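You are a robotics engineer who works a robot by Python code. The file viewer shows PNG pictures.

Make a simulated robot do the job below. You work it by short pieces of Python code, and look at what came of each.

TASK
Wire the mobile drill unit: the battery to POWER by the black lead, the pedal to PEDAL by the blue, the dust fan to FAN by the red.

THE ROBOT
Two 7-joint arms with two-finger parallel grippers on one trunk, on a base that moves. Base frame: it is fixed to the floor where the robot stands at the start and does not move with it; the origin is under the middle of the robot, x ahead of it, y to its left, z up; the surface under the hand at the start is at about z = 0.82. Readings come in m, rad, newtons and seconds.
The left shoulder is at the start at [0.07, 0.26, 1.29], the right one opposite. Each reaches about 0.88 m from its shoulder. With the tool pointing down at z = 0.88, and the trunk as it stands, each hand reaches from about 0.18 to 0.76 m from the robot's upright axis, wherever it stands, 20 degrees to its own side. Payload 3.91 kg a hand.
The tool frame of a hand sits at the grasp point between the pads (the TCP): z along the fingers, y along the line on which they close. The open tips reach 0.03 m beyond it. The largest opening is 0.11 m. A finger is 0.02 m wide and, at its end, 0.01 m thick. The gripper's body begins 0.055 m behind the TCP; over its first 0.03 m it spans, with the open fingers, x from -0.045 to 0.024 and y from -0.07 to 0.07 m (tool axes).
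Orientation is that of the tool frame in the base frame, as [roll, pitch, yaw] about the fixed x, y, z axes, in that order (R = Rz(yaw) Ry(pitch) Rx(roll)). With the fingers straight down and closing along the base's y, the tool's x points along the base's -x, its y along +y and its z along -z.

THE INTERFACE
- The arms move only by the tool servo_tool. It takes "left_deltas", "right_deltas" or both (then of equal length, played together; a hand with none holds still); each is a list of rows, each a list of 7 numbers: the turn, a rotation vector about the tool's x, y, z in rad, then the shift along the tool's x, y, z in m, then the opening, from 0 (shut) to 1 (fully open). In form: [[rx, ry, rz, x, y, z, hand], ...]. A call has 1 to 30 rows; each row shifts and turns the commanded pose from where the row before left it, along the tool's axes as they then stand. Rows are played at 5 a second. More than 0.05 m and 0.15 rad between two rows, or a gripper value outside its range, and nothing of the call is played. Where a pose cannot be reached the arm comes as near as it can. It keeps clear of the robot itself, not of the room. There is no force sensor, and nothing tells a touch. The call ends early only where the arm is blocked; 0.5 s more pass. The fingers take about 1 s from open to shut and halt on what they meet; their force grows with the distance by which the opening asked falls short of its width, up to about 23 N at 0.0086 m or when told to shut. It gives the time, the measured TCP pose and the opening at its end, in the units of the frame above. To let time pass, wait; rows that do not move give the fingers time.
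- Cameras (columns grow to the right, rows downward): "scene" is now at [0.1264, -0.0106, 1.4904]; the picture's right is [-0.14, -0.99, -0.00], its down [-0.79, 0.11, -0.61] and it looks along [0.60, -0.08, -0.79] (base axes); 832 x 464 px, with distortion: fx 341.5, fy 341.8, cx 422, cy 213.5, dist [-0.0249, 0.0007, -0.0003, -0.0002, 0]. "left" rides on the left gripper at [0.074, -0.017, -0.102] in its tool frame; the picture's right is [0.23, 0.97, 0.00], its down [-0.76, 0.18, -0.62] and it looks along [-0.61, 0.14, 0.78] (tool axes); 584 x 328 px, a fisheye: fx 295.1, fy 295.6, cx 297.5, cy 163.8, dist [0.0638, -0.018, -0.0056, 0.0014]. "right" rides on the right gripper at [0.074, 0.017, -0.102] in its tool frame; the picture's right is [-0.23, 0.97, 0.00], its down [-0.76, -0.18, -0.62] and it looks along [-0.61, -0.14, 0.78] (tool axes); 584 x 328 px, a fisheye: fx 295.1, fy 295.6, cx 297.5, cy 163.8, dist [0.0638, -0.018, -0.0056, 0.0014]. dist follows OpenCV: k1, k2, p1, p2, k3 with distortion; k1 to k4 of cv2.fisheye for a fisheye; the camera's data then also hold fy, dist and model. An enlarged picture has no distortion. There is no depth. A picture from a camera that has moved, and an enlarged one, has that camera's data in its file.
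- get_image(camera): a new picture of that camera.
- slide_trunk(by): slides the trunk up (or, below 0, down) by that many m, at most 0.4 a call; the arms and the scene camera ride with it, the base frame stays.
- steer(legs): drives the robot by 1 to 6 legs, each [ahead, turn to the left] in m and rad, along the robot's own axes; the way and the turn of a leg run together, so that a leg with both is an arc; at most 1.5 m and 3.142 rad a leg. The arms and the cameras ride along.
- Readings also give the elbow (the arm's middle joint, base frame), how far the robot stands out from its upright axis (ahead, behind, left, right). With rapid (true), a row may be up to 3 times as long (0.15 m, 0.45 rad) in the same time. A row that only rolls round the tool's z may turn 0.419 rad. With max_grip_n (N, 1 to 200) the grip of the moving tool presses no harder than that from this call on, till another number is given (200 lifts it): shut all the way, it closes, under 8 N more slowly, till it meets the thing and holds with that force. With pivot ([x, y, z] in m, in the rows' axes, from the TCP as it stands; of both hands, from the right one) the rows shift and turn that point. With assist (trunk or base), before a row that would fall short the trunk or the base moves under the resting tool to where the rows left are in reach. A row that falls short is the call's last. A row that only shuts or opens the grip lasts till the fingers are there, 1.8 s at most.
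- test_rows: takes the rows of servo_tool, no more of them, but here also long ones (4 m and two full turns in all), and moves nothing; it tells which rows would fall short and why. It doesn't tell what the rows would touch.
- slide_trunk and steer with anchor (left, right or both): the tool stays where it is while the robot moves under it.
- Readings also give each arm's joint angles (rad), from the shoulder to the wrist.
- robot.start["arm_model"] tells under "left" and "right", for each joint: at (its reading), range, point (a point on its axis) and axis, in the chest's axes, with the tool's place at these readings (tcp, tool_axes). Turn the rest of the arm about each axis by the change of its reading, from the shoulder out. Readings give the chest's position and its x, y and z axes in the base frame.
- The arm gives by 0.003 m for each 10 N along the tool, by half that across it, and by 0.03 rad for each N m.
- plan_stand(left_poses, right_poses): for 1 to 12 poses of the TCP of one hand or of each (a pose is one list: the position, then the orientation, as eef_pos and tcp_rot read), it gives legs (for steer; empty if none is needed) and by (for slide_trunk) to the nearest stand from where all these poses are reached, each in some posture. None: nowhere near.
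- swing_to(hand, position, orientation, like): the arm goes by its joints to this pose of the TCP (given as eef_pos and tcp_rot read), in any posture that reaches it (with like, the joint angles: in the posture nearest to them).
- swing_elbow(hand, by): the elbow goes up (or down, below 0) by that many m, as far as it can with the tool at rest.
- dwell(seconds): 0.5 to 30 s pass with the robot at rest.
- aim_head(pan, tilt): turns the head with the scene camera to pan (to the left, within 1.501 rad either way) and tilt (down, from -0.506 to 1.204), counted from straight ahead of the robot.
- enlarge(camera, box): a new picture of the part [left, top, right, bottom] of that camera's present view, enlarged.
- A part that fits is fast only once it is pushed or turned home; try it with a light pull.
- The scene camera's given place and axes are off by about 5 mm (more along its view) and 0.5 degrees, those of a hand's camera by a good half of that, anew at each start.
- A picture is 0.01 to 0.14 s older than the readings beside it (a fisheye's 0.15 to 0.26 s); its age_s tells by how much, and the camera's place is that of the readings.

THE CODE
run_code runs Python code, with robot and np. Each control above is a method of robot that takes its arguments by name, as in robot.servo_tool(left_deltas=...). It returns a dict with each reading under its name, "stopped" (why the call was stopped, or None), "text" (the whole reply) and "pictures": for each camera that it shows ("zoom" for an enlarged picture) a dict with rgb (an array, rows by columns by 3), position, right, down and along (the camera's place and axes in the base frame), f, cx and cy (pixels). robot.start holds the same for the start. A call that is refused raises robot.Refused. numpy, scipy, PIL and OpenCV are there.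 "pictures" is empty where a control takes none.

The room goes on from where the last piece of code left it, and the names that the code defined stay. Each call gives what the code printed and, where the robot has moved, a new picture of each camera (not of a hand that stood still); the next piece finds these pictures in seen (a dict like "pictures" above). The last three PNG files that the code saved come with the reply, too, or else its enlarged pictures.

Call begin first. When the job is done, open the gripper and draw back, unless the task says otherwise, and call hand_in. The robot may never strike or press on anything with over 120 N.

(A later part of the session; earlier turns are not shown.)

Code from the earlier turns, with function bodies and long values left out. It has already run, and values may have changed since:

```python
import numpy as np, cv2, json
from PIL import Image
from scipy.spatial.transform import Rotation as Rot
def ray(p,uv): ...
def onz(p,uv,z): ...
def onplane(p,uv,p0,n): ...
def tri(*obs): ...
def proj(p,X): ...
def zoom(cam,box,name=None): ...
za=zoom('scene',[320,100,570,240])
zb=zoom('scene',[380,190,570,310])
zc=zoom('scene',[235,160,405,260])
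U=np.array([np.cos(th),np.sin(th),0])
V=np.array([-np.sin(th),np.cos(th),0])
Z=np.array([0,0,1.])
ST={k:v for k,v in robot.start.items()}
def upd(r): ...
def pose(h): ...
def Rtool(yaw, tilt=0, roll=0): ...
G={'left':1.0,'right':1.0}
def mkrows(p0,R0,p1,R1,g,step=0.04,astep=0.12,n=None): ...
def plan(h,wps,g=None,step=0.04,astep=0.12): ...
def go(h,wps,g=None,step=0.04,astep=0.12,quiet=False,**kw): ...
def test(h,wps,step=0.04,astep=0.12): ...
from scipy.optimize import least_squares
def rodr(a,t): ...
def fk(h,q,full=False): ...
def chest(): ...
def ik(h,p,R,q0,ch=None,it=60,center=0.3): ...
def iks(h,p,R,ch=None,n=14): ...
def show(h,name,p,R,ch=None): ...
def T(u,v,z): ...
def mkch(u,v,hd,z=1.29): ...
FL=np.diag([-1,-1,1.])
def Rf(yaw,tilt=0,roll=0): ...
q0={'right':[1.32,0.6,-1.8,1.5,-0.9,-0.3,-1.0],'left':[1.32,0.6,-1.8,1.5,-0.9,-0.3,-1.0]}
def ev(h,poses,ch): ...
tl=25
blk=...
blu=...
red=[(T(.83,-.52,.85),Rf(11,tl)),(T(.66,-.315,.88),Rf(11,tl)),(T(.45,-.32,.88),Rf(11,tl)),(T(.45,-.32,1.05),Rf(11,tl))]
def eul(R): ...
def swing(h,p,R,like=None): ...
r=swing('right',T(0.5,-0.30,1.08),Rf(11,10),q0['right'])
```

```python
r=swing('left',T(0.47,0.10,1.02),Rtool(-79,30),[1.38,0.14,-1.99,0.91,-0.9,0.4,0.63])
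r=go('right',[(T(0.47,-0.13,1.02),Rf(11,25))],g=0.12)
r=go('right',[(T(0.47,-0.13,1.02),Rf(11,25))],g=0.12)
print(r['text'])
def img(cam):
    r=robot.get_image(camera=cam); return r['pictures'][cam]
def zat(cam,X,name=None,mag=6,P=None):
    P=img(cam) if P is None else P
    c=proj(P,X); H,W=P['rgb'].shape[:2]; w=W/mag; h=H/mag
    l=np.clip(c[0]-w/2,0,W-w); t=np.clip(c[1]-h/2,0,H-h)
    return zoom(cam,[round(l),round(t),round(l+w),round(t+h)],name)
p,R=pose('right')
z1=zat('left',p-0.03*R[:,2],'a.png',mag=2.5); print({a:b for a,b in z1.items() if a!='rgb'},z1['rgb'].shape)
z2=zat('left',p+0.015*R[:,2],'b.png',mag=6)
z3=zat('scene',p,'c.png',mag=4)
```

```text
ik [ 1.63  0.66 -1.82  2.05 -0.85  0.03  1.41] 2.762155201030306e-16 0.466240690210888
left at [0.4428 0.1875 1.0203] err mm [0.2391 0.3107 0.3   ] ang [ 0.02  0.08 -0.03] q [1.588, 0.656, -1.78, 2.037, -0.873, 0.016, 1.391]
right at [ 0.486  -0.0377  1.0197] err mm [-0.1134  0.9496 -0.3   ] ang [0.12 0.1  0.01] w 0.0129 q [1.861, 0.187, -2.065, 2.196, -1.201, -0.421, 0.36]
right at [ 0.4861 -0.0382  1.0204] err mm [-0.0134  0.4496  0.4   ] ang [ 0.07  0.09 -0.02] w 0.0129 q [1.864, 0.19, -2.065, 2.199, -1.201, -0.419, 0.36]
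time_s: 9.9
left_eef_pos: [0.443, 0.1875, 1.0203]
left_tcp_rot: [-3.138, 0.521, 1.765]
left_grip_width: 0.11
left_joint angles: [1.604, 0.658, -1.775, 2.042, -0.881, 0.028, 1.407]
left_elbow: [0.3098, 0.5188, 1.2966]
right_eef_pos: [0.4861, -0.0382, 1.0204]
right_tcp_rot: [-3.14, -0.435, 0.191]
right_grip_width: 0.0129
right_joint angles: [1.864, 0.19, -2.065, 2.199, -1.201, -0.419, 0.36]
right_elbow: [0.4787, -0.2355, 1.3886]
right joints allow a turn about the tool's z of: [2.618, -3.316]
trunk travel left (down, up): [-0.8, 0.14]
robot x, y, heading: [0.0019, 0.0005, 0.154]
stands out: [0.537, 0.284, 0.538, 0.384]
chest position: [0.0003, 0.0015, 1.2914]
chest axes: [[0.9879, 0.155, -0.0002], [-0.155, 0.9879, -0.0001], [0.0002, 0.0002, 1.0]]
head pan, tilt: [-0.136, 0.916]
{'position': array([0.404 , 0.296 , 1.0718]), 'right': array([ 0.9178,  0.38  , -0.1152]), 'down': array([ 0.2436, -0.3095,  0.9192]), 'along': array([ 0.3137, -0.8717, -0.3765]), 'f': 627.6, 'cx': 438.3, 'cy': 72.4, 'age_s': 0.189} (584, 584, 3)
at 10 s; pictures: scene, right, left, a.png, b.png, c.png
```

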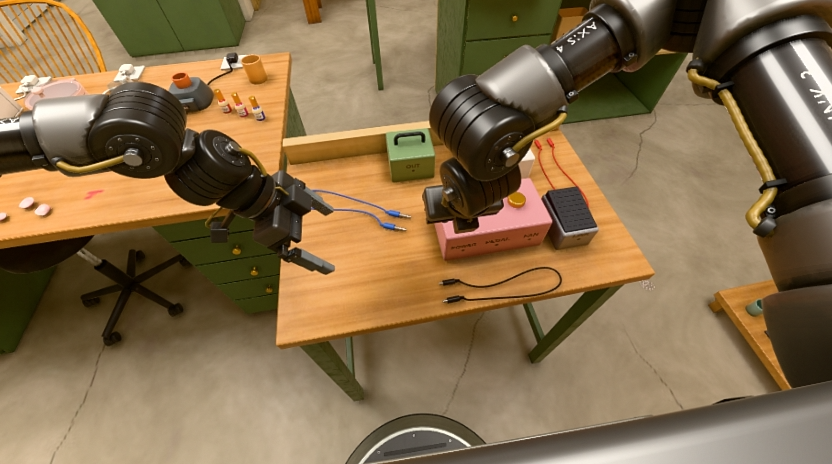

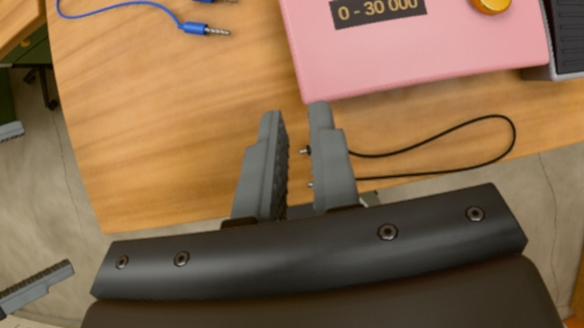

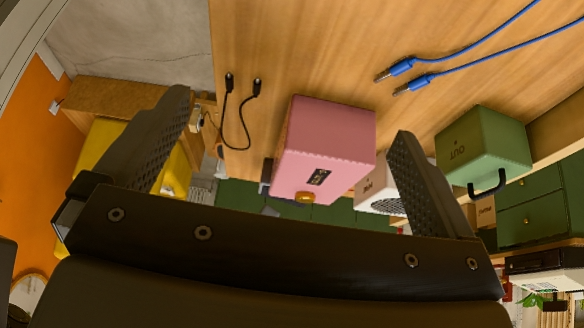

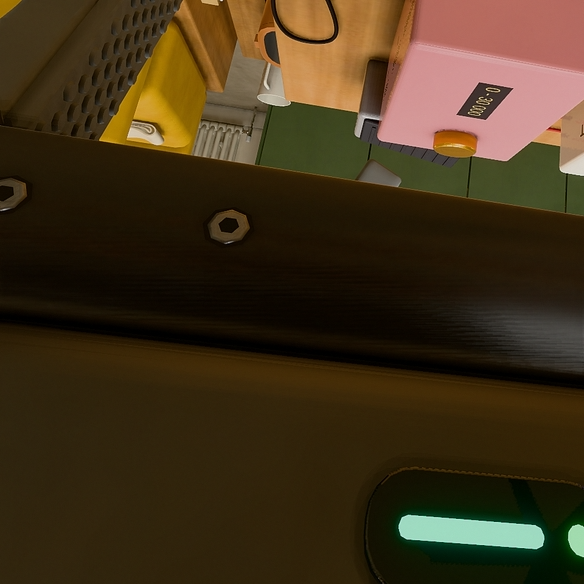

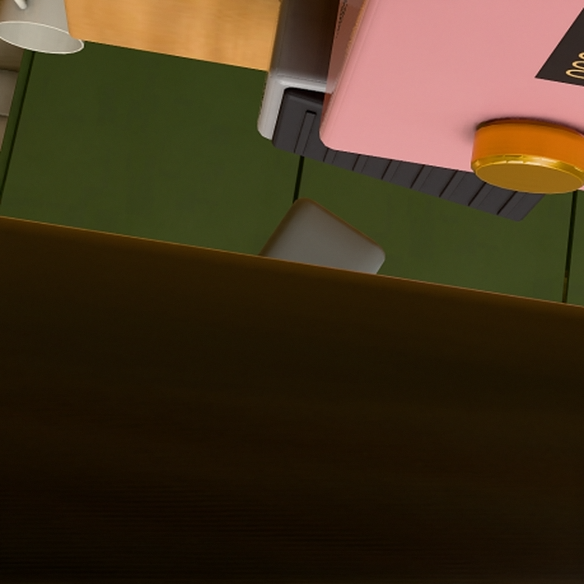

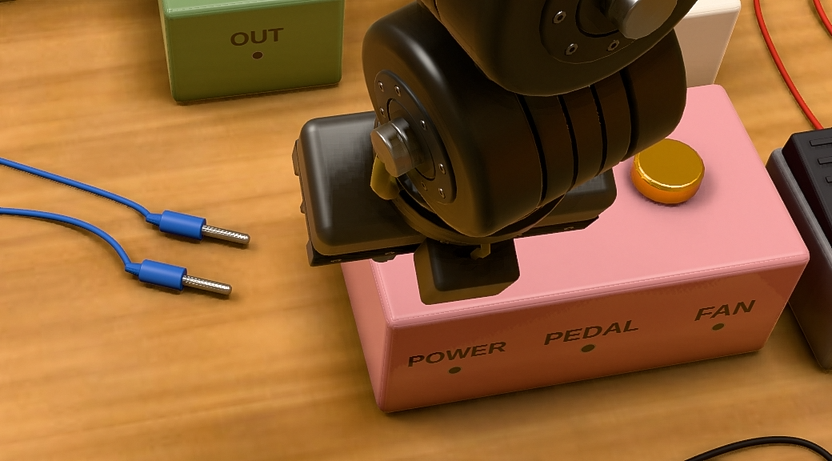

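```python
import os
DC=np.array([onz(za,uv,0.912) for uv in [(308,346),(414,318),(428,344),(320,374)]]); print(DC)
def subedge(gray,a,b,w=4,frac=(0.12,0.88),n=30):
    from scipy.ndimage import map_coordinates
    d=(b-a)/np.linalg.norm(b-a); nn=np.array([-d[1],d[0]]); s=np.linspace(-w,w,8*w+1); pts=[]
    for t in np.linspace(*frac,n):
        c=a+t*(b-a); P=c+s[:,None]*nn
        g=map_coordinates(gray,[P[:,1],P[:,0]],order=1); dg=np.abs(np.gradient(g))**2
        pts.append(c+nn*(dg@s/dg.sum()))
    vx,vy,x0,y0=cv2.fitLine(np.array(pts,np.float32),cv2.DIST_HUBER,0,0.01,0.01).ravel()
    return np.array([x0,y0],float),np.array([vx,vy],float)
def findquad(z,C3):
    pr=np.array([proj(z,X) for X in C3]); im=z['rgb']
    g=cv2.GaussianBlur(im[...,0].astype(np.float32),(0,0),1.0)
    c=pr.mean(0); big=(c+(pr-c)*1.6); m=np.zeros(g.shape,np.uint8); cv2.fillConvexPoly(m,big.astype(np.int32),1); m=cv2.dilate(m,np.ones((31,31),np.uint8))
    thr=(np.percentile(g[m>0],5)+np.percentile(g[m>0],75))/2
    b=((g<thr)&(m>0)).astype(np.uint8)
    cs,_=cv2.findContours(b,cv2.RETR_EXTERNAL,cv2.CHAIN_APPROX_NONE)
    A=cv2.contourArea(pr.astype(np.float32))
    cs=[k for k in cs if 0.6*A<cv2.contourArea(cv2.convexHull(k))<1.5*A]
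    if not cs: return None
    hl=cv2.convexHull(cs[0])
    for e in np.arange(1,20,0.5):
        ap=cv2.approxPolyDP(hl,e,True)[:,0].astype(float)
        if len(ap)<=4: break
    if len(ap)!=4: return None
    ap=np.array([ap[np.argmin(np.linalg.norm(ap-ap.mean(0)-(x-c),axis=1))] for x in pr])
    if len(set(map(tuple,ap)))<4: return None
    for it in range(2):
        L=[subedge(g,ap[i],ap[(i+1)%4]) for i in range(4)]
        ap=np.array([L[i-1][0]+L[i-1][1]*np.linalg.solve(np.c_[L[i-1][1],-L[i][1]],L[i][0]-L[i-1][0])[0] for i in range(4)])
    return ap
CAL=[]
def calshot(cam,mag=None):
    P=img(cam)
    pr=np.array([proj(P,X) for X in DC]); sz=np.ptp(pr,axis=0).max()*1.5+14
    c=pr.mean(0); H,W=P['rgb'].shape[:2]; sz=max(sz,60)
    box=[c[0]-sz/2,c[1]-sz/2,c[0]+sz/2,c[1]+sz/2]
    if box[0]<0 or box[1]<0 or box[2]>W or box[3]>H: print('out of view',cam,c); return
    z=zoom(cam,box); q=findquad(z,DC)
    if q is None: print('no quad',cam,c); return
    CAL.append((cam,z,q,pose(cam) if cam!='scene' else None))
    print(cam,c.round(0),'res mm',[np.round((onz(z,a,0.912)-X)[:2]*1000,1) for a,X in zip(q,DC)])
    if cam!='scene':
        p,R=pose(cam); print('   cam in tool',R.T@(z['position']-p),R.T@z['along'])
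def sheet(items,name,sz=260,cols=5):
    ims=[]
    for it in items:
        im=it[1]['rgb'].copy()
        for a in it[2]: cv2.circle(im,(int(round(a[0])),int(round(a[1]))),4,(0,255,0),1)
        ims.append(cv2.resize(im,(sz,sz),interpolation=cv2.INTER_AREA))
    while len(ims)%cols: ims.append(np.zeros((sz,sz,3),np.uint8))
    Image.fromarray(np.vstack([np.hstack(ims[i:i+cols]) for i in range(0,len(ims),cols)])).save(name)
calshot('left')
G['right']=1.0
for p,R in [(T(0.53,-0.22,1.02),Rf(11,25)),(T(0.56,-0.22,1.03),Rf(11,0)),(T(0.55,-0.22,1.02),Rf(60,10)),(T(0.55,-0.24,1.02),Rf(105,15)),(T(0.55,-0.22,1.04),Rf(45,30,-15)),(T(0.56,-0.24,1.03),Rf(-35,10)),(T(0.54,-0.22,1.06),Rf(11,20,20))]:
    go('right',[(p,R)]); upd(robot.dwell(seconds=0.5)); calshot('right')
sheet(CAL,'a.png',cols=4)
```

```text
[[ 0.5918 -0.0531  0.912 ]
 [ 0.6063 -0.1272  0.912 ]
 [ 0.5827 -0.1324  0.912 ]
 [ 0.5675 -0.058   0.912 ]]
left [323. 175.] res mm [array([ -1.1, -13.1]), array([  0.7, -15.1]), array([  0.2, -14.9]), array([ -0.9, -13.3])]
   cam in tool [ 0.0732 -0.0177 -0.1013] [-0.6069  0.1424  0.7819]
right at [ 0.5634 -0.1169  1.0177] err mm [ 1.3299 -1.2402 -2.3   ] ang [-0.15 -0.19  0.09] w 0.11 q [1.848, 0.485, -2.105, 2.056, -1.065, -0.401, -0.103]
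right [280.  96.] res mm [array([-9.5, -0.9]), array([-8.3, -0.3]), array([-8.1, -0. ]), array([-8.6, -1. ])]
   cam in tool [ 0.074   0.017  -0.1033] [-0.6068 -0.1411  0.7823]
right at [ 0.5892 -0.1093  1.0328] err mm [-2.3274  0.679   2.8   ] ang [-0.19  0.2   0.06] w 0.11 q [1.855, 0.368, -2.079, 1.585, -1.169, 0.262, -0.407]
out of view right [277.515  65.601]
right at [ 0.5806 -0.1124  1.0207] err mm [-1.1083 -0.5274  0.7   ] ang [0.04 0.02 0.22] w 0.11 q [1.887, 0.489, -2.157, 1.778, -0.929, 0.122, -1.189]
out of view right [289.8414  62.3378]
right at [ 0.5838 -0.1334  1.0201] err mm [-1.6954 -1.8892  0.1   ] ang [-0.01  0.09  0.05] w 0.11 q [1.88, 0.55, -2.19, 1.663, -0.866, 0.363, -2.096]
out of view right [311.0296  47.9519]
right at [ 0.5819 -0.1116  1.0394] err mm [ 0.1917  0.2726 -0.6   ] ang [ 0.21 -0.    0.2 ] w 0.11 q [1.855, 0.579, -2.086, 2.091, -0.939, -0.511, -0.869]
right [261. 125.] res mm [array([-8.1, -2.8]), array([-7. , -1.7]), array([-6.6, -1.4]), array([-7. , -2.8])]
   cam in tool [ 0.0718  0.0165 -0.1014] [-0.6049 -0.1421  0.7835]
right at [ 0.5947 -0.1293  1.0288] err mm [-0.6145  0.3172 -1.2   ] ang [-0.23 -0.08 -0.32] w 0.11 q [1.85, 0.38, -2.058, 1.681, -1.25, 0.061, 0.473]
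right [281. 124.] res mm [array([-8.9,  0.2]), array([-7.6,  1. ]), array([-7.4,  1.3]), array([-7.8,  0.1])]
   cam in tool [ 0.0744  0.0176 -0.102 ] [-0.6052 -0.1409  0.7836]
right at [ 0.5727 -0.1136  1.0598] err mm [ 0.8108  0.1662 -0.2   ] ang [0.27 0.09 0.09] w 0.11 q [1.854, 0.738, -1.981, 2.011, -0.843, -0.115, -0.305]
right [343.  78.] res mm [array([-9.1, -2. ]), array([-7.9, -1.3]), array([-7.6, -1.1]), array([-8. , -2.1])]
   cam in tool [ 0.0736  0.0179 -0.1021] [-0.6064 -0.1396  0.7828]
at 27 s; pictures: scene, right, a.png
```

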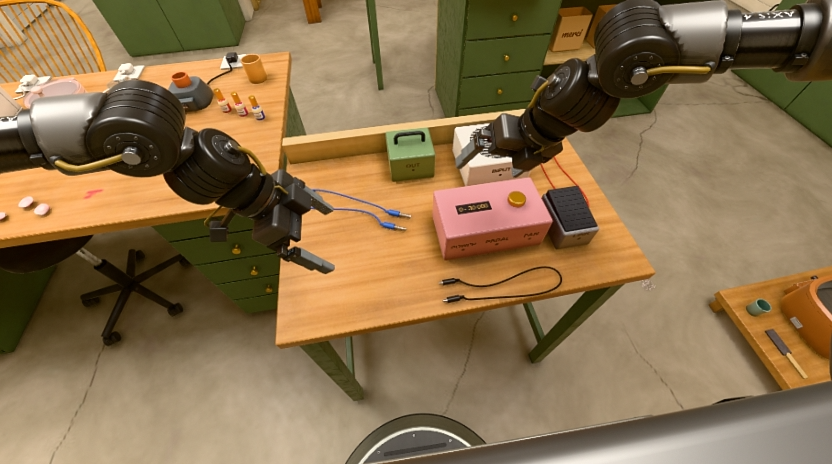

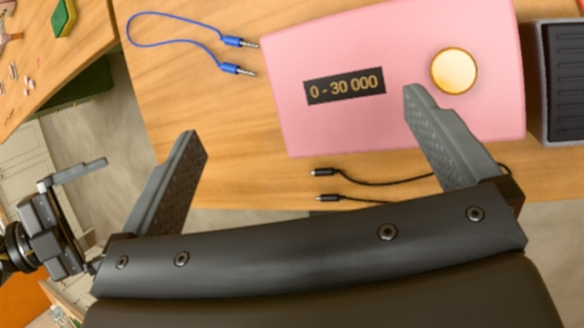

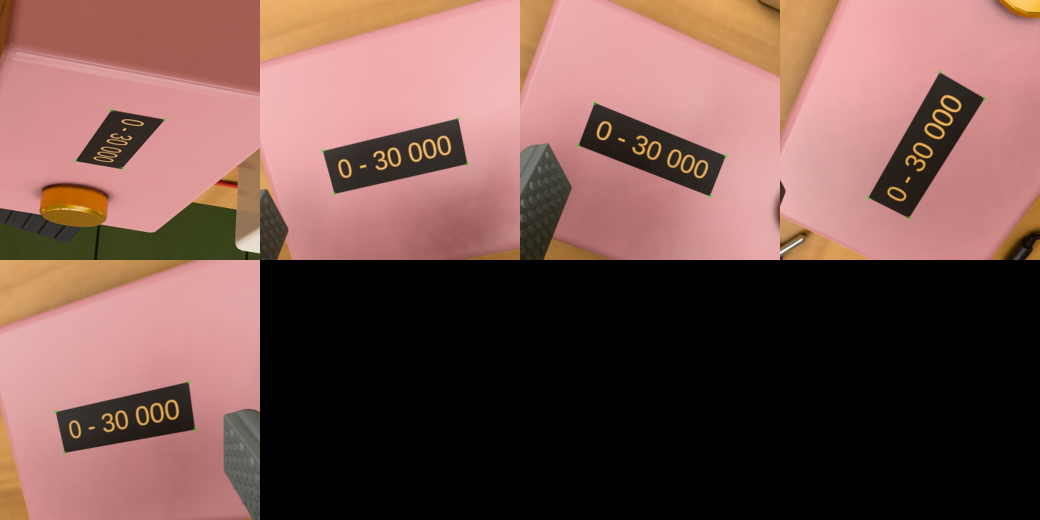

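```python
for i in range(5):
    r=upd(robot.dwell(seconds=0.5)); P=img('right')
    print(r.get('right_eef_pos'),r.get('right_tcp_rot'),P['position'],P['along'],r.get('left_eef_pos'),r.get('chest position'))
print(r['text'])
print(robot.get_image(camera='right')['text'])
for i in range(4):
    r=upd(robot.servo_tool(right_deltas=[[0,0,0,0,0,0,1.0]])); P=img('right')
    print(r.get('right_eef_pos'),r.get('right_tcp_rot'),P['position'],P['along'],list(r['pictures'].keys()))
```

```text
[0.5714, -0.1153, 1.0603] [-2.766, -0.323, 0.066] [ 0.6166 -0.1665  1.1676] [-0.3866  0.3926 -0.8345] [0.443, 0.1873, 1.0204] [0.0002, 0.0004, 1.2868]
[0.5714, -0.1152, 1.0604] [-2.766, -0.323, 0.066] [ 0.6166 -0.1664  1.1677] [-0.3865  0.3925 -0.8345] [0.443, 0.1873, 1.0203] [0.0003, 0.0005, 1.2868]
[0.5715, -0.1151, 1.0604] [-2.766, -0.323, 0.066] [ 0.6166 -0.1663  1.1676] [-0.3866  0.3925 -0.8346] [0.443, 0.1873, 1.0203] [0.0003, 0.0005, 1.2868]
[0.5714, -0.1151, 1.0604] [-2.766, -0.323, 0.066] [ 0.6166 -0.1664  1.1676] [-0.3866  0.3925 -0.8345] [0.443, 0.1874, 1.0203] [0.0003, 0.0005, 1.2868]
[0.5714, -0.1151, 1.0604] [-2.766, -0.323, 0.066] [ 0.6166 -0.1664  1.1676] [-0.3866  0.3925 -0.8345] [0.443, 0.1873, 1.0203] [0.0003, 0.0005, 1.2868]
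time_s: 29.7
left_eef_pos: [0.443, 0.1873, 1.0203]
left_tcp_rot: [-3.138, 0.521, 1.765]
left_grip_width: 0.11
left_joint angles: [1.607, 0.658, -1.773, 2.046, -0.883, 0.03, 1.41]
left_elbow: [0.3127, 0.5219, 1.2938]
right_eef_pos: [0.5714, -0.1151, 1.0604]
right_tcp_rot: [-2.766, -0.323, 0.066]
right_grip_width: 0.11
right_joint angles: [1.854, 0.74, -1.983, 2.011, -0.841, -0.115, -0.307]
right_elbow: [0.4303, -0.4288, 1.3601]
trunk travel left (down, up): [-0.8, 0.14]
robot x, y, heading: [0.0019, 0.0005, 0.154]
stands out: [0.605, 0.284, 0.538, 0.57]
chest position: [0.0003, 0.0005, 1.2868]
chest axes: [[0.9879, 0.155, -0.0002], [-0.155, 0.9879, 0.0], [0.0002, 0.0, 1.0]]
head pan, tilt: [-0.136, 0.916]
taken
[0.5714, -0.1151, 1.0604] [-2.766, -0.323, 0.066] [ 0.6166 -0.1664  1.1676] [-0.3866  0.3925 -0.8345] []
[0.5714, -0.1151, 1.0604] [-2.766, -0.323, 0.066] [ 0.6166 -0.1664  1.1676] [-0.3866  0.3925 -0.8345] []
[0.5714, -0.1151, 1.0604] [-2.766, -0.323, 0.066] [ 0.6166 -0.1664  1.1676] [-0.3866  0.3925 -0.8345] []
[0.5714, -0.1151, 1.0604] [-2.766, -0.323, 0.066] [ 0.6166 -0.1664  1.1676] [-0.3866  0.3925 -0.8345] []
at 31 s; pictures: scene
```

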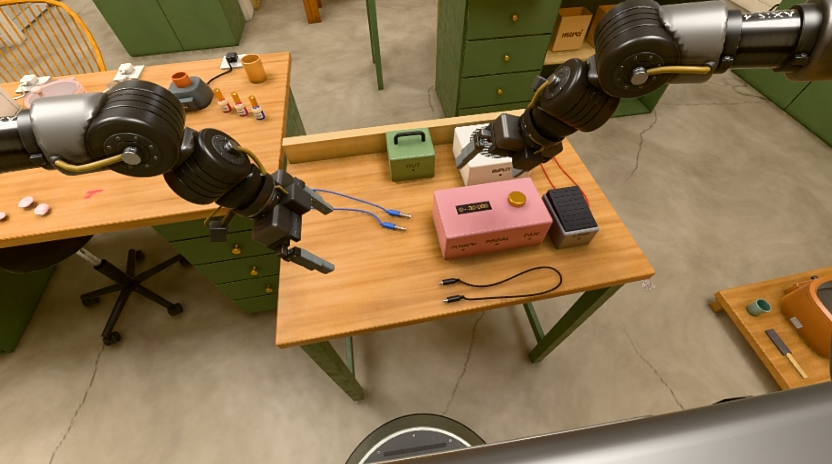

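```python
CAMT={'right':(np.array([0.074,0.017,-0.102]),np.array([-0.607,-0.141,0.782])),'left':(np.array([0.074,-0.017,-0.102]),np.array([-0.607,0.141,0.782]))}
def viewpos(h,X,R,d): 
    c,a=CAMT[h]; return np.array(X)-R@(c+a*d)
Dc=DC.mean(0)
for R,d,off in [(Rf(11,25),0.24,0),(Rf(11,5),0.27,0.015),(Rf(60,20),0.25,0),(Rf(105,20),0.25,0),(Rf(100,35,0),0.32,-0.03),(Rf(45,35,-20),0.24,0),(Rf(-40,15),0.26,0),(Rf(11,40,10),0.23,0.02),(Rf(11,30,0),0.36,0)]:
    p=viewpos('right',Dc,R,d)+off*R[:,0]
    print(p)
    go('right',[(p,R)]); upd(robot.dwell(seconds=1.5)); print('   settled',(pose('right')[0]-p)*1000); calshot('right')
```

```text
[ 0.6185 -0.1037  1.0199]
right at [ 0.619  -0.1033  1.0203] err mm [0.4796 0.4288 0.3543] ang [-0.01 -0.39  0.19] w 0.11 q [1.826, 0.456, -2.091, 1.829, -1.004, -0.307, -0.281]
   settled [0.0796 0.1288 0.4543]
right [298. 165.] res mm [array([-8.9, -2. ]), array([-7.8, -1. ]), array([-7.5, -0.7]), array([-7.8, -2. ])]
   cam in tool [ 0.0743  0.0179 -0.1013] [-0.607  -0.1411  0.7821]
[ 0.6843 -0.0952  1.0299]
right at [ 0.6857 -0.0945  1.03  ] err mm [1.3647 0.7449 0.1335] ang [-0.23 -0.2   0.09] w 0.11 q [1.794, 0.229, -2.135, 1.14, -1.129, 0.335, -0.658]
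   settled [1.7647 1.1449 0.0335]
right [300. 178.] res mm [array([-9.6, -2.8]), array([-8.4, -2.1]), array([-8.2, -1.9]), array([-8.6, -2.8])]
   cam in tool [ 0.0726  0.0196 -0.1013] [-0.6063 -0.1404  0.7827]
[ 0.6234 -0.0662  1.0265]
right at [ 0.6224 -0.0678  1.0266] err mm [-1.0274 -1.5685  0.1467] ang [-0.24  0.17  0.11] w 0.11 q [1.854, 0.45, -2.149, 1.653, -0.77, 0.112, -1.229]
   settled [-0.7274 -1.1685  0.0467]
right [295. 161.] res mm [array([-8.4, -4.2]), array([-7.2, -3.6]), array([-7. , -3.3]), array([-7.4, -4.2])]
   cam in tool [ 0.0733  0.0178 -0.1007] [-0.6092 -0.1403  0.7805]
[ 0.5941 -0.0483  1.0265]
right at [ 0.5947 -0.0452  1.0253] err mm [ 0.6234  3.079  -1.1533] ang [-0.01  0.03 -0.14] w 0.11 q [1.859, 0.384, -2.199, 1.553, -0.724, 0.433, -1.974]
   settled [-0.0766  1.179  -0.3533]
right [298. 164.] res mm [array([-7. , -3.2]), array([-5.9, -2.5]), array([-5.7, -2.2]), array([-6.1, -3.2])]
   cam in tool [ 0.0735  0.0171 -0.1013] [-0.6052 -0.1426  0.7832]
[ 0.6167 -0.0987  1.0852]
right at [ 0.6193 -0.0999  1.0834] err mm [ 2.5973 -1.1603 -1.7906] ang [ 0.28 -0.22  0.08] w 0.11 q [1.885, 0.627, -2.128, 1.534, -0.641, 0.611, -2.028]
   settled [ 2.2973 -1.1603 -1.8906]
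right [287. 141.] res mm [array([-6.7, -3.3]), array([-5.5, -2.2]), array([-5.2, -2. ]), array([-5.6, -3.3])]
   cam in tool [ 0.0737  0.0184 -0.1027] [-0.6066 -0.1434  0.782 ]
[ 0.5781 -0.0702  1.0223]
right at [ 0.5757 -0.0716  1.0224] err mm [-2.4228 -1.4117  0.0536] ang [-0.1  -0.02 -0.24] w 0.11 q [1.806, 0.422, -2.131, 2.094, -0.949, -0.719, -0.75]
   settled [-2.2228 -0.9117  0.1536]
right [298. 160.] res mm [array([-7.5, -2.6]), array([-6.3, -1.9]), array([-6.1, -1.7]), array([-6.5, -2.7])]
   cam in tool [ 0.0738  0.0162 -0.1025] [-0.606  -0.1423  0.7827]
[ 0.6164 -0.1429  1.0316]
right at [ 0.6174 -0.1409  1.0332] err mm [1.0224 2.0316 1.6382] ang [-0.    0.14  0.1 ] w 0.11 q [1.855, 0.36, -2.082, 1.628, -1.279, 0.016, 0.517]
   settled [0.8224 1.6316 2.0382]
right [298. 160.] res mm [array([-8.4,  0.5]), array([-7.1,  1.1]), array([-6.8,  1.3]), array([-7.4,  0.4])]
   cam in tool [ 0.074   0.0192 -0.1013] [-0.6076 -0.1427  0.7813]
[ 0.609  -0.1242  1.0223]
right at [ 0.6089 -0.1252  1.0206] err mm [-0.1285 -1.0158 -1.6517] ang [-0.03  0.14 -0.33] w 0.11 q [1.798, 0.656, -2.149, 2.049, -0.716, -0.653, -0.342]
   settled [-1.0285 -0.3158 -1.2517]
right [304. 181.] res mm [array([-8. , -1.1]), array([-6.9, -0.1]), array([-6.5,  0.2]), array([-6.9, -1.2])]
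   cam in tool [ 0.0739  0.0183 -0.1019] [-0.6063 -0.1424  0.7824]
[ 0.6283 -0.1191  1.1397]
right at [ 0.6297 -0.1182  1.1388] err mm [ 1.4294  0.8703 -0.9289] ang [-0.07 -0.33  0.21] w 0.11 q [2.089, 0.51, -2.091, 1.908, -1.054, -0.169, -0.253]
   settled [ 2.5294 -1.0297 -2.7289]
right [297. 166.] res mm [array([-9.4, -1.2]), array([-8.1, -0.5]), array([-7.9, -0.2]), array([-8.4, -1.2])]
   cam in tool [ 0.0738  0.0167 -0.1038] [-0.6073 -0.1402  0.782 ]
at 61 s; pictures: scene, right, 098_zoom.png, 102_zoom.png, 106_zoom.png
```

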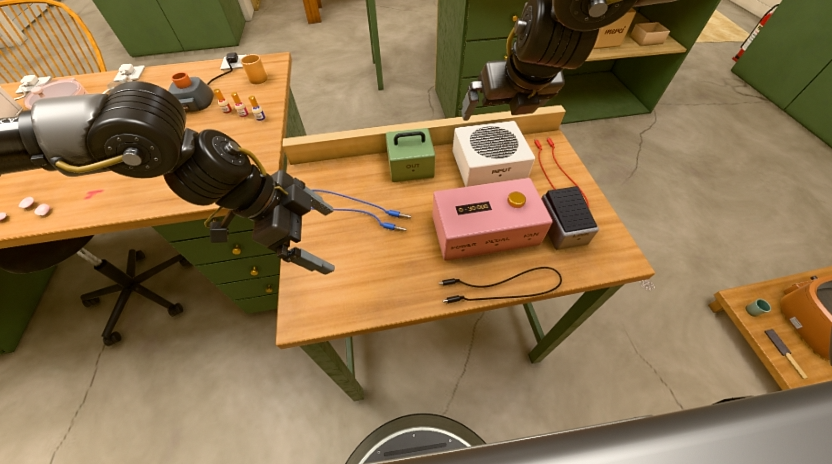

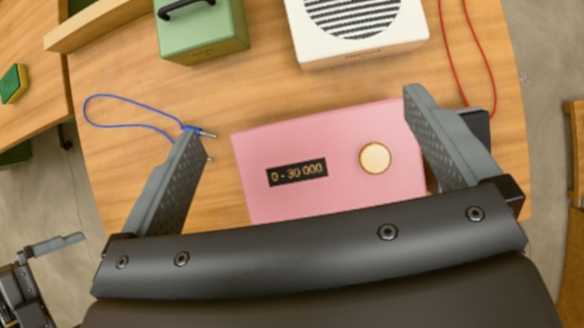

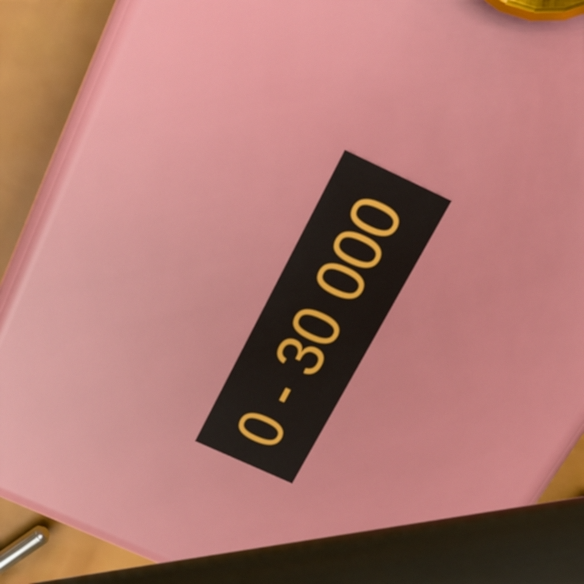

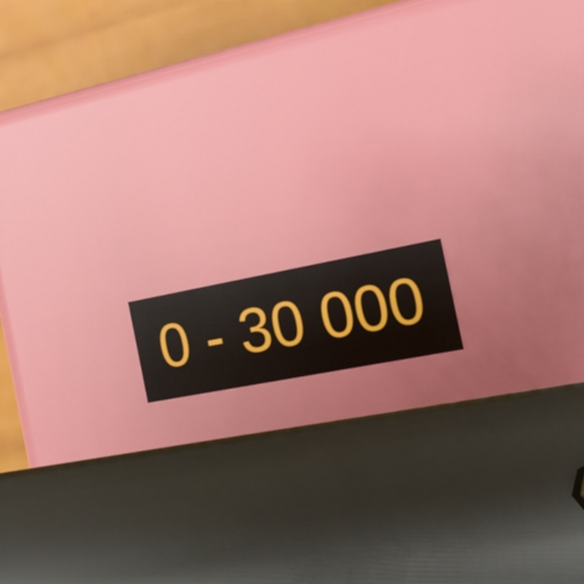

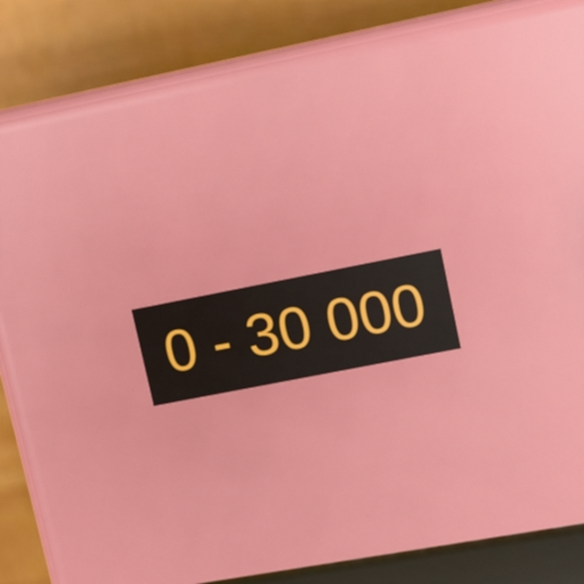

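```python
go('right',[(T(0.52,-0.50,1.12),Rf(11,15))])
upd(robot.dwell(seconds=1.0)); calshot('scene')
q=ST['left_joint angles']
for R,d,off in [(Rtool(-79,15),0.32,0),(Rtool(-79,-10),0.26,0),(Rtool(-120,0),0.28,0.01),(Rtool(-110,-20),0.24,0),(Rtool(-45,0),0.28,0.01),(Rtool(-45,-20,0),0.24,0),(Rtool(-79,0,-20),0.30,0),(Rtool(-79,25),0.36,0.03),(Rtool(-79,-5),0.36,0.0)]:
    p=viewpos('left',Dc,R,d)+off*R[:,0]
    q,e,m=ik('left',p,R,q); print(p,e,m.min())
    if e>1e-3 or m.min()<0.05 or p[2]<0.98: print('skip'); continue
    go('left',[(p,R)]); upd(robot.dwell(seconds=1.5)); calshot('left')
```

```text
right at [ 0.6053 -0.389   1.1236] err mm [0.0286 3.4876 3.6   ] ang [-0.21  0.06 -0.05] w 0.11 q [2.183, 1.045, -2.19, 1.733, -1.232, 0.127, -0.955]
scene [473. 208.] res mm [array([-0.5, -0.6]), array([ 0.6, -1. ]), array([ 0.4, -0.7]), array([ 0. , -0.6])]
[0.53   0.0536 1.0241] 1.0258674876406045e-16 0.45191049306857506
left at [0.529  0.0502 1.0259] err mm [-0.996  -3.4211  1.8316] ang [-0.43  0.06 -0.26] w 0.11 q [1.696, 0.07, -1.815, 1.504, -1.073, 0.164, 1.511]
left [303. 158.] res mm [array([-5.8, -8.6]), array([-4.4, -9.8]), array([-4.7, -9.5]), array([-5.4, -8.6])]
   cam in tool [ 0.0743 -0.0188 -0.1027] [-0.6085  0.1424  0.7806]
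[ 0.5554 -0.0327  1.0263] 0.1284348692890927 0.0
skip
[0.6206 0.0103 1.029 ] 0.06364590359489995 0.0
skip
[ 0.5843 -0.0512  1.017 ] 0.22928711471196195 0.0
skip
[ 0.4963 -0.0337  1.029 ] 1.2495205149814617e-16 0.05990180041557813
left at [ 0.4961 -0.0302  1.0292] err mm [-0.1605  3.4555  0.24  ] ang [-0.01 -0.55  0.33] w 0.11 q [1.77, -0.312, -1.887, 1.262, -1.265, 0.284, 2.224]
left [292. 170.] res mm [array([-2.7, -3.2]), array([-1.3, -3.6]), array([-1.5, -3.4]), array([-2.2, -3.3])]
   cam in tool [ 0.0747 -0.0158 -0.104 ] [-0.6063  0.1405  0.7827]
[ 0.5483 -0.0777  1.017 ] 0.2151036610902474 0.0
skip
[0.5876 0.0175 1.0453] 0.07972051462602567 0.0
skip
[0.5093 0.1306 1.0009] 2.807454633380831e-16 0.6224583191819678
left at [0.5094 0.1286 1.0015] err mm [ 0.1149 -2.0109  0.555 ] ang [-0.03  0.24 -0.16] w 0.11 q [1.672, 0.367, -1.918, 1.737, -0.819, 0.117, 1.429]
left [293. 180.] res mm [array([ -3.6, -12.9]), array([ -1.7, -15.3]), array([ -2.4, -15.2]), array([ -3.5, -13.1])]
   cam in tool [ 0.0739 -0.0184 -0.1036] [-0.6059  0.144   0.7824]
[0.5295 0.0268 1.1034] 2.0871248345800714e-16 0.09795383833904336
left at [0.5327 0.0293 1.1037] err mm [3.2438 2.4603 0.2674] ang [ 0.33 -0.26  0.1 ] w 0.11 q [1.974, -0.288, -2.019, 1.19, -1.286, 0.552, 1.484]
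left [295. 162.] res mm [array([-7.3, -6.5]), array([-6.2, -6.5]), array([-6.2, -6.2]), array([-6.7, -6.5])]
   cam in tool [ 0.0732 -0.0188 -0.1028] [-0.6075  0.1419  0.7816]
at 78 s; pictures: scene, right, left, 119_zoom.png, 123_zoom.png, 127_zoom.png
```

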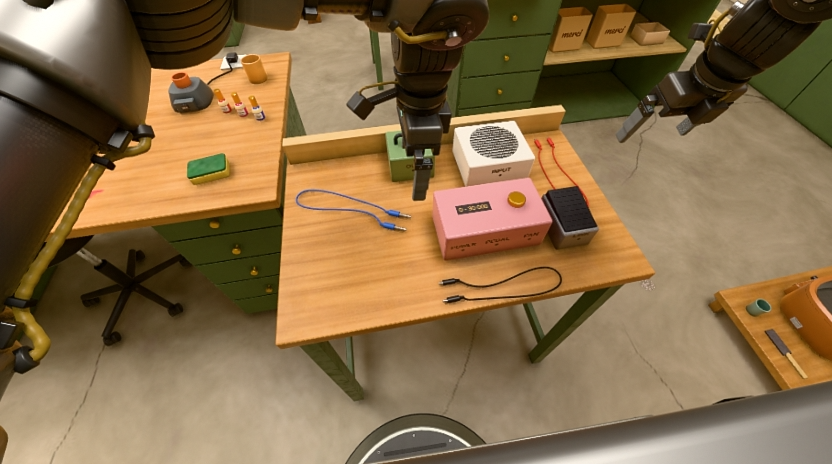

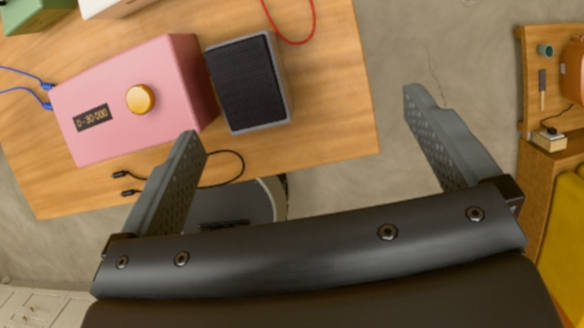

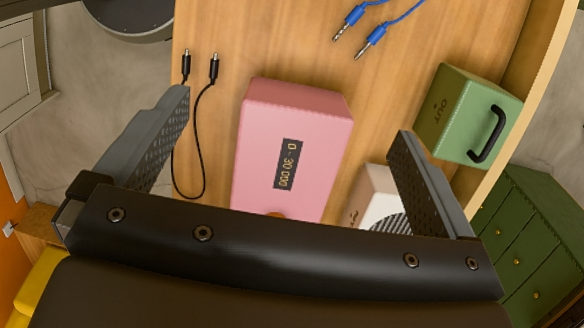

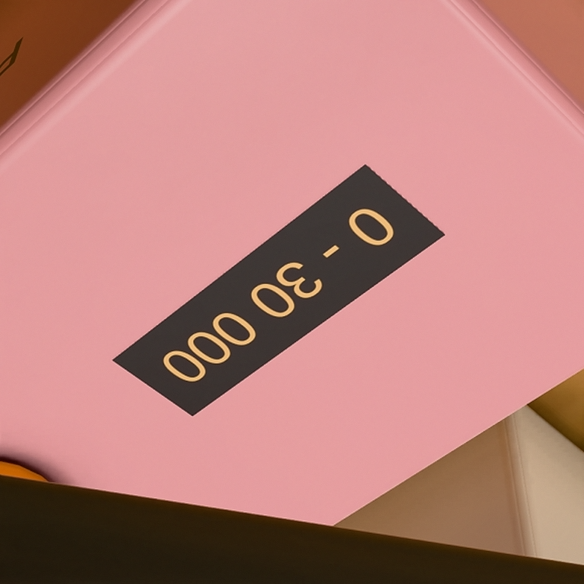

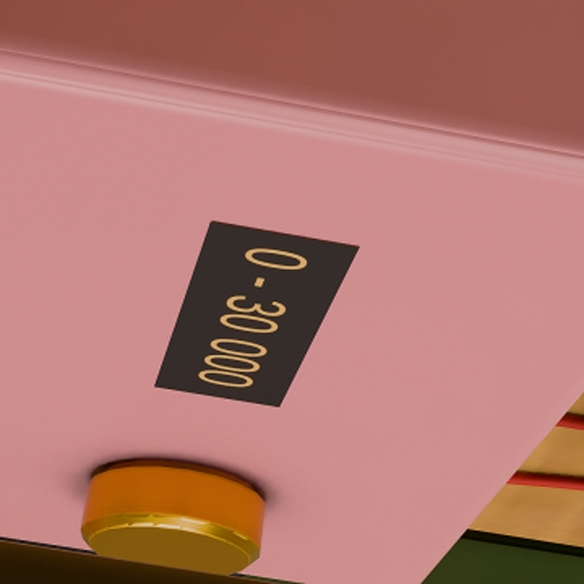

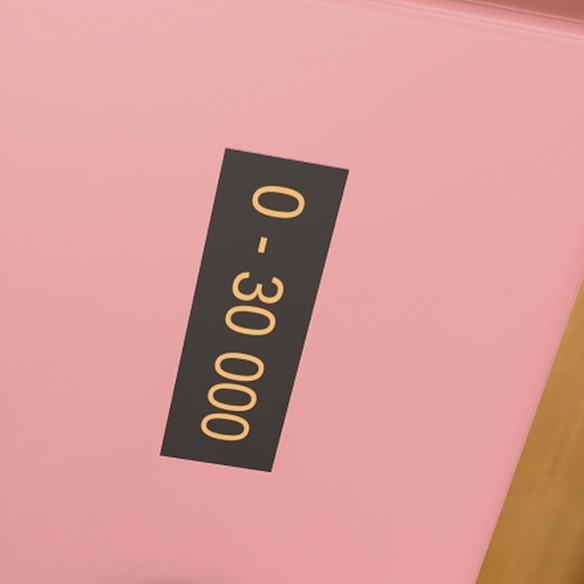

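```python
def camR(p):
    M=np.c_[p['right'],p['down'],p['along']]; u,s,vt=np.linalg.svd(M); return u@vt
def corr(p,x):
    M=camR(p); q=dict(p); q['position']=np.array(p['position'])+M@x[:3]; M2=M@Rot.from_rotvec(x[3:]).as_matrix()
    q['right'],q['down'],q['along']=M2.T; return q
cams=['right','left','scene']
def res(x,prior=True):
    X=x[:12].reshape(4,3); out=[]
    for cam,z,q,ps in CAL:
        i=cams.index(cam); zc_=corr(z,x[12+6*i:18+6*i])
        d=np.linalg.norm(X.mean(0)-z['position'])
        for k in range(4): out+=list((proj(zc_,X[k])-q[k])/z['f']*d/0.0001)
    if prior:
        for i,s in enumerate([0.6,0.6,1]): out+=list(x[12+6*i:15+6*i]/(0.004*s))+list(x[15+6*i:18+6*i]/(0.007*s))
    return np.array(out)
sol=least_squares(res,np.r_[DC.ravel(),np.zeros(18)],x_scale=0.001)
x=sol.x; print(x[:12].reshape(4,3)); 
sd=np.sqrt(np.diag(np.linalg.inv(sol.jac.T@sol.jac)))
for i,c in enumerate(cams): print(c,x[12+6*i:15+6*i]*1000,np.degrees(x[15+6*i:18+6*i]),'sd',sd[12+6*i:15+6*i]*1000,np.degrees(sd[15+6*i:18+6*i]))
rr=res(x,False).reshape(-1,4,2)*0.1
for (cam,*_),a in zip(CAL,rr): print(cam,a.mean(0).round(2),a.std(0).round(2))
```

```text
[[ 0.5848 -0.0547  0.9138]
 [ 0.6002 -0.1277  0.9133]
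 [ 0.5769 -0.1326  0.9131]
 [ 0.5615 -0.0595  0.9136]]
right [-0.1318 -0.8122 -1.2812] [ 0.1465 -0.0848  0.0348] sd [0.113  0.1101 0.1137] [0.0228 0.0237 0.0243]
left [ 0.0367 -1.7743  3.2122] [0.2405 0.198  0.6369] sd [0.1477 0.1595 0.3117] [0.0254 0.024  0.0563]
scene [3.6989 2.2205 8.4795] [-0.1159 -0.1228  0.1498] sd [2.5236 2.6601 1.4002] [0.2133 0.2055 0.0856]
left [-0.77  0.  ] [0.05 0.08]
right [ 0.57 -0.72] [0.06 0.04]
right [0.14 0.08] [0.05 0.1 ]
right [ 0.16 -0.01] [0.09 0.12]
right [-0.87  0.02] [0.11 0.04]
right [-0.15  0.05] [0.09 0.06]
right [-1.02  0.41] [0.03 0.15]
right [-0.65 -0.91] [0.05 0.09]
right [0.4  0.19] [0.05 0.13]
right [-0.13 -0.07] [0.03 0.04]
right [-0.04  0.41] [0.18 0.06]
right [0.56 0.17] [0.1  0.03]
right [0.4  0.61] [0.13 0.03]
right [ 0.64 -0.23] [0.07 0.05]
scene [0. 0.] [0.04 0.03]
left [ 0.84 -0.39] [0.08 0.12]
left [-1.43  0.34] [0.08 0.26]
left [ 0.21 -0.06] [0.03 0.08]
left [1.17 0.13] [0.16 0.21]
at 78 s; pictures: none, as the robot has not moved
```

```python
CX={'right':x[12:18].copy(),'left':x[18:24].copy(),'scene':x[24:30].copy()}
DC=x[:12].reshape(4,3).copy()
print(np.degrees(np.arctan2((DC[1]-DC[0]+DC[2]-DC[3])[0],-(DC[1]-DC[0]+DC[2]-DC[3])[1])))
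def img(cam):
    r=robot.get_image(camera=cam); return corr(r['pictures'][cam],CX[cam])
def zoom(cam,box,name=None):
    r=robot.enlarge(camera=cam,box=[int(round(b)) for b in box]); p=corr(r['pictures']['zoom'],CX[cam])
    if name: Image.fromarray(p['rgb']).save(name)
    return p
def zat(cam,X,name=None,sz=None,P=None,asp=1.0):
    P=img(cam) if P is None else P
    c=proj(P,X); H,W=P['rgb'].shape[:2]; w=sz or W/6; h=w/asp
    l=np.clip(c[0]-w/2,0,W-w); t=np.clip(c[1]-h/2,0,H-h)
    return zoom(cam,[l,t,l+w,t+h],name)
EST={h:pose(h) for h in ['left','right']}
def blend(h,k):
    p,R=EST[h]; pm,Rm=pose(h)
    EST[h]=(p+k*(pm-p),Rot.from_rotvec(k*Rot.from_matrix(Rm@R.T).as_rotvec()).as_matrix()@R)
def plan(h,wps,g=None,step=0.04,astep=0.12):
    p,R=EST[h]; rows=[]
    for p1,R1 in wps:
        p1=np.array(p1,float); R1=R if R1 is None else R1
        rows+=mkrows(p,R,p1,R1,G[h] if g is None else g,step,astep); p,R=p1,R1
    return rows,p,R
def tuv(p): return np.array([p@U,p@V,p[2]])
def go(h,wps,g=None,step=0.04,astep=0.12,quiet=False,k=0.3,settle=0.6,**kw):
    if g is not None: G[h]=g
    rows,p,R=plan(h,wps,None,step,astep); ok=True
    for i in range(0,len(rows),30):
        r=upd(robot.servo_tool(**{h+'_deltas':rows[i:i+30]},**kw))
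        if r.get('stopped') or 'short' in r['text']: print(r['text']); ok=False; break
    if settle: upd(robot.dwell(seconds=settle))
    pm,Rm=pose(h)
    if not quiet: print(h,'uvz',tuv(pm),'err mm',(tuv(pm-p)*1000).round(1),'ang',np.degrees(Rot.from_matrix(Rm@R.T).as_rotvec()).round(2),'w',ST[h+'_grip_width'],'q',np.round(ST[h+'_joint angles'],2))
    if ok: EST[h]=(p,R); blend(h,k)
    else: EST[h]=(pm,Rm); raise RuntimeError('move ended early')
    return r
def swing(h,p,R,like=None):
    q,e,m=ik(h,p,R,like if like is not None else ST[h+'_joint angles'])
    print('ik',q.round(2),round(e,5),m.min())
    r=upd(robot.swing_to(hand=h,position=[float(a) for a in p],orientation=eul(R),like=[float(a) for a in q]))
    pm,Rm=pose(h); EST[h]=(np.array(p),R); blend(h,0.3)
    print(h,'uvz',tuv(pm),'err mm',(pm-p)*1000,'q',ST[h+'_joint angles'])
    return r
go('left',[(T(0.46,0.15,1.0),Rtool(-79,30))])
G['right']=0.35
go('right',[(T(0.45,-0.2,1.08),Rf(60,20)),(T(0.43,-0.125,0.96),Rf(101,25))])
B0=T(0.425,-0.12,0.826)
zr=zat('right',B0,'a.png',sz=150); zl=zat('left',B0,'b.png',sz=100); zs=zat('scene',B0,'c.png',sz=100)
```

```text
11.910707118793994
left uvz [0.4562 0.1514 0.9988] err mm [-3.8  1.4 -1.2] ang [-0.18  0.2   0.11] w 0.11 q [ 1.66  0.78 -1.96  2.1  -0.75  0.03  1.31]
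right uvz [ 0.4274 -0.1265  0.9627] err mm [-2.6 -1.5  2.7] ang [ 0.04 -0.02  0.11] w 0.0387 q [ 1.66  0.55 -2.07  2.08 -0.7  -0.08 -1.74]
at 85 s; pictures: scene, right, left, a.png, b.png, c.png
```

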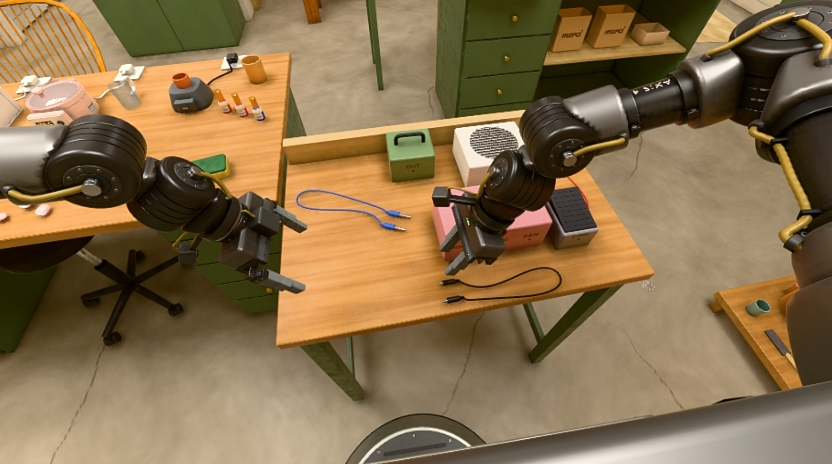

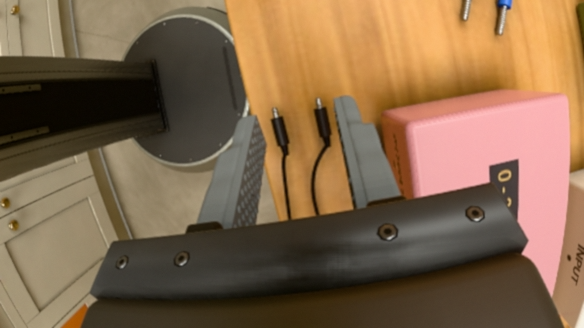

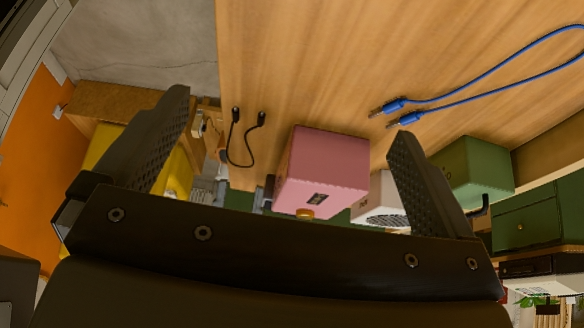

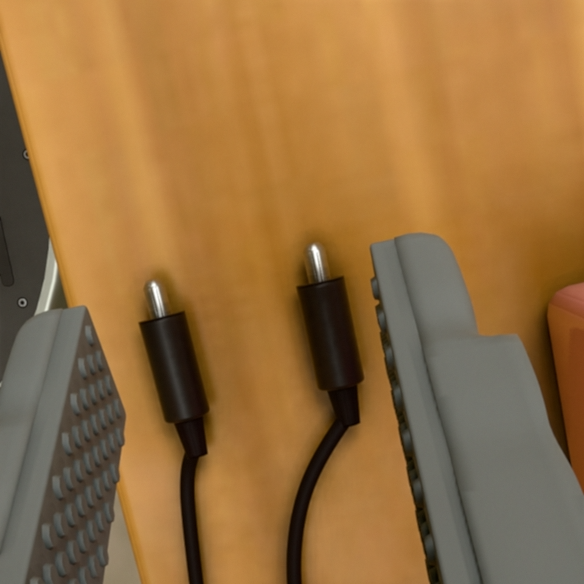

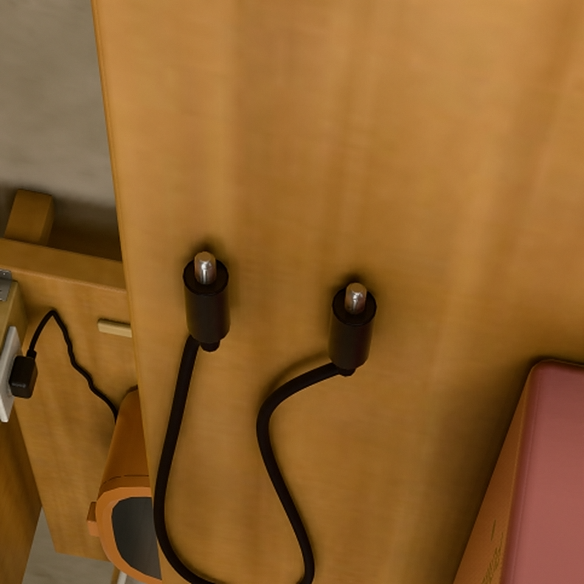

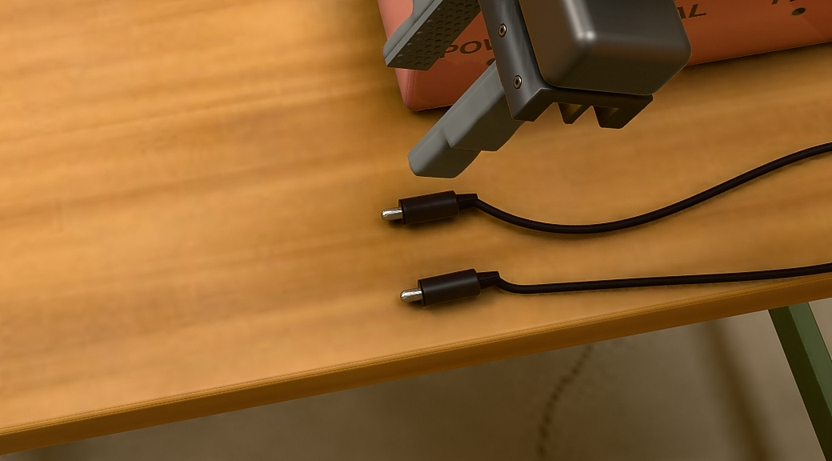

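```python
def TT(name,*obs):
    X,e=tri(*obs); print(name,'uvz',tuv(X),e); return X
k1t=TT('1 tip',(zr,(315,244)),(zs,(381,215)),(zl,(356,292)))
k1f=TT('1 front',(zr,(321,284)),(zs,(402,212)),(zl,(354,305)))
k1b=TT('1 back',(zr,(340,382)),(zs,(456,204)))
k1r=TT('1 rel',(zr,(348,422)),(zs,(476,201)))
k2t=TT('2 tip',(zr,(152,281)),(zs,(400,297)),(zl,(205,261)))
k2f=TT('2 front',(zr,(162,319)),(zs,(421,293)),(zl,(206,276)))
k2b=TT('2 back',(zr,(186,413)),(zs,(477,282)))
k2r=TT('2 rel',(zr,(196,454)),(zs,(498,278)))
print('dia',46/zr['f']*np.linalg.norm(k1f-zr['position']),'pin',21/zr['f']*np.linalg.norm(k1f-zr['position']))
zb2=corr(zb,CX['scene']); za2=corr(za,CX['scene']); zc2=corr(zc,CX['scene'])
for n,uv in [('topFL',(160,184)),('topFR',(539,68)),('topBL',(90,15))]: print(n,tuv(onz(zb2,uv,0.9125)))
for n,uv in [('botFL',(165,268)),('botFR',(511,166))]: print(n,tuv(onz(zb2,uv,0.822)))
p,R=pose('right')
z1=zat('scene',p-0.04*R[:,2],'a.png',sz=150,asp=1.3)
print(R.T@(tri((zr,(371,245)),(zs,(385,64)))[0]-p), R.T@(tri((zr,(85,307)),(zs,(408,156)))[0]-p))
```

```text
1 tip uvz [ 0.4357 -0.106   0.827 ] [0.001, 0.0011, 0.0015]
1 front uvz [ 0.4358 -0.1157  0.8256] [0.0013, 0.0006, 0.0015]
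1 back uvz [ 0.4347 -0.1402  0.8264] [0.0, 0.0]
1 rel uvz [ 0.4348 -0.15    0.8259] [0.0003, 0.0003]
2 tip uvz [ 0.396  -0.1066  0.8266] [0.0015, 0.0012, 0.002]
2 front uvz [ 0.3963 -0.1161  0.8256] [0.0015, 0.0009, 0.0018]
2 back uvz [ 0.3959 -0.1405  0.8272] [0.0001, 0.0001]
2 rel uvz [ 0.3961 -0.1506  0.8272] [0.0004, 0.0004]
dia 0.011265312508127154 pin 0.005142860058058049
topFL [ 0.4873 -0.1318  0.9125]
topFR [ 0.4925 -0.3545  0.9125]
topBL [ 0.6111 -0.1283  0.9125]
botFL [ 0.4888 -0.132   0.822 ]
botFR [ 0.4881 -0.353   0.822 ]
[0.0097 0.0186 0.0282] [ 0.0081 -0.0219  0.0304]
at 85 s; pictures: a.png
```

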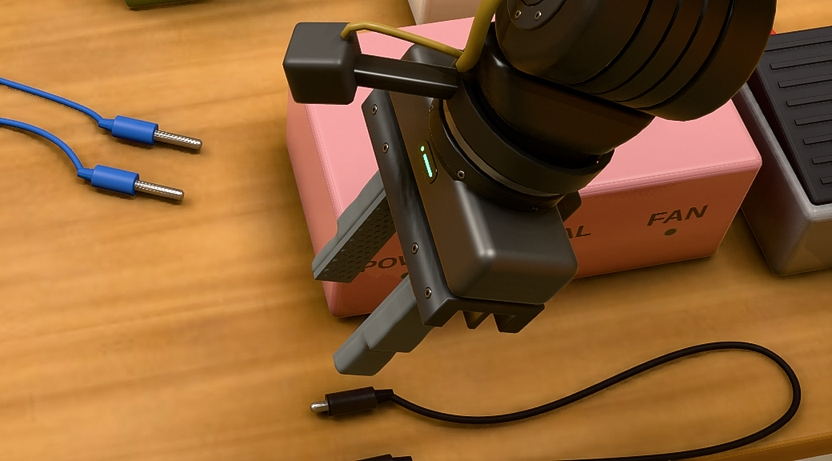

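```python
go('right',[(T(0.43,-0.2,1.03),Rf(101,25)),(T(0.45,-0.42,1.05),Rf(80,20))])
RL=Rtool(-79,27)
print(ik('left',T(0.4353,-0.12,0.853),RL,ST['left_joint angles']))
test('left',[(T(0.4353,-0.09,0.95),RL),(T(0.4353,-0.12,0.853),RL)])
go('left',[(T(0.4353,-0.08,0.96),RL),(T(0.4353,-0.115,0.895),RL)],g=0.28)
zl=zat('left',k1f,'a.png',sz=150); zs=zat('scene',k1f+0.03*Z,'c.png',sz=120)
```

```text
right uvz [ 0.4466 -0.4208  1.0501] err mm [-3.4 -0.8  0.1] ang [ 0.17  0.   -0.  ] w 0.0387 q [ 2.02  1.2  -2.13  1.96 -1.06  0.26 -2.03]
(array([ 1.2123,  0.0368, -1.7765,  1.5113, -0.8397, -0.2771,  1.3533]), np.float64(3.12132499603149e-16), array([1.7548, 0.4383, 0.7892, 1.0019, 0.6264, 1.7301, 1.6487]))
10 every row is in reach
left uvz [ 0.4352 -0.1175  0.8975] err mm [-0.1 -2.5  2.5] ang [-0.31  0.18 -0.11] w 0.0308 q [ 1.41  0.02 -1.93  1.62 -0.74 -0.19  1.55]
at 90 s; pictures: scene, right, left, a.png, c.png
```

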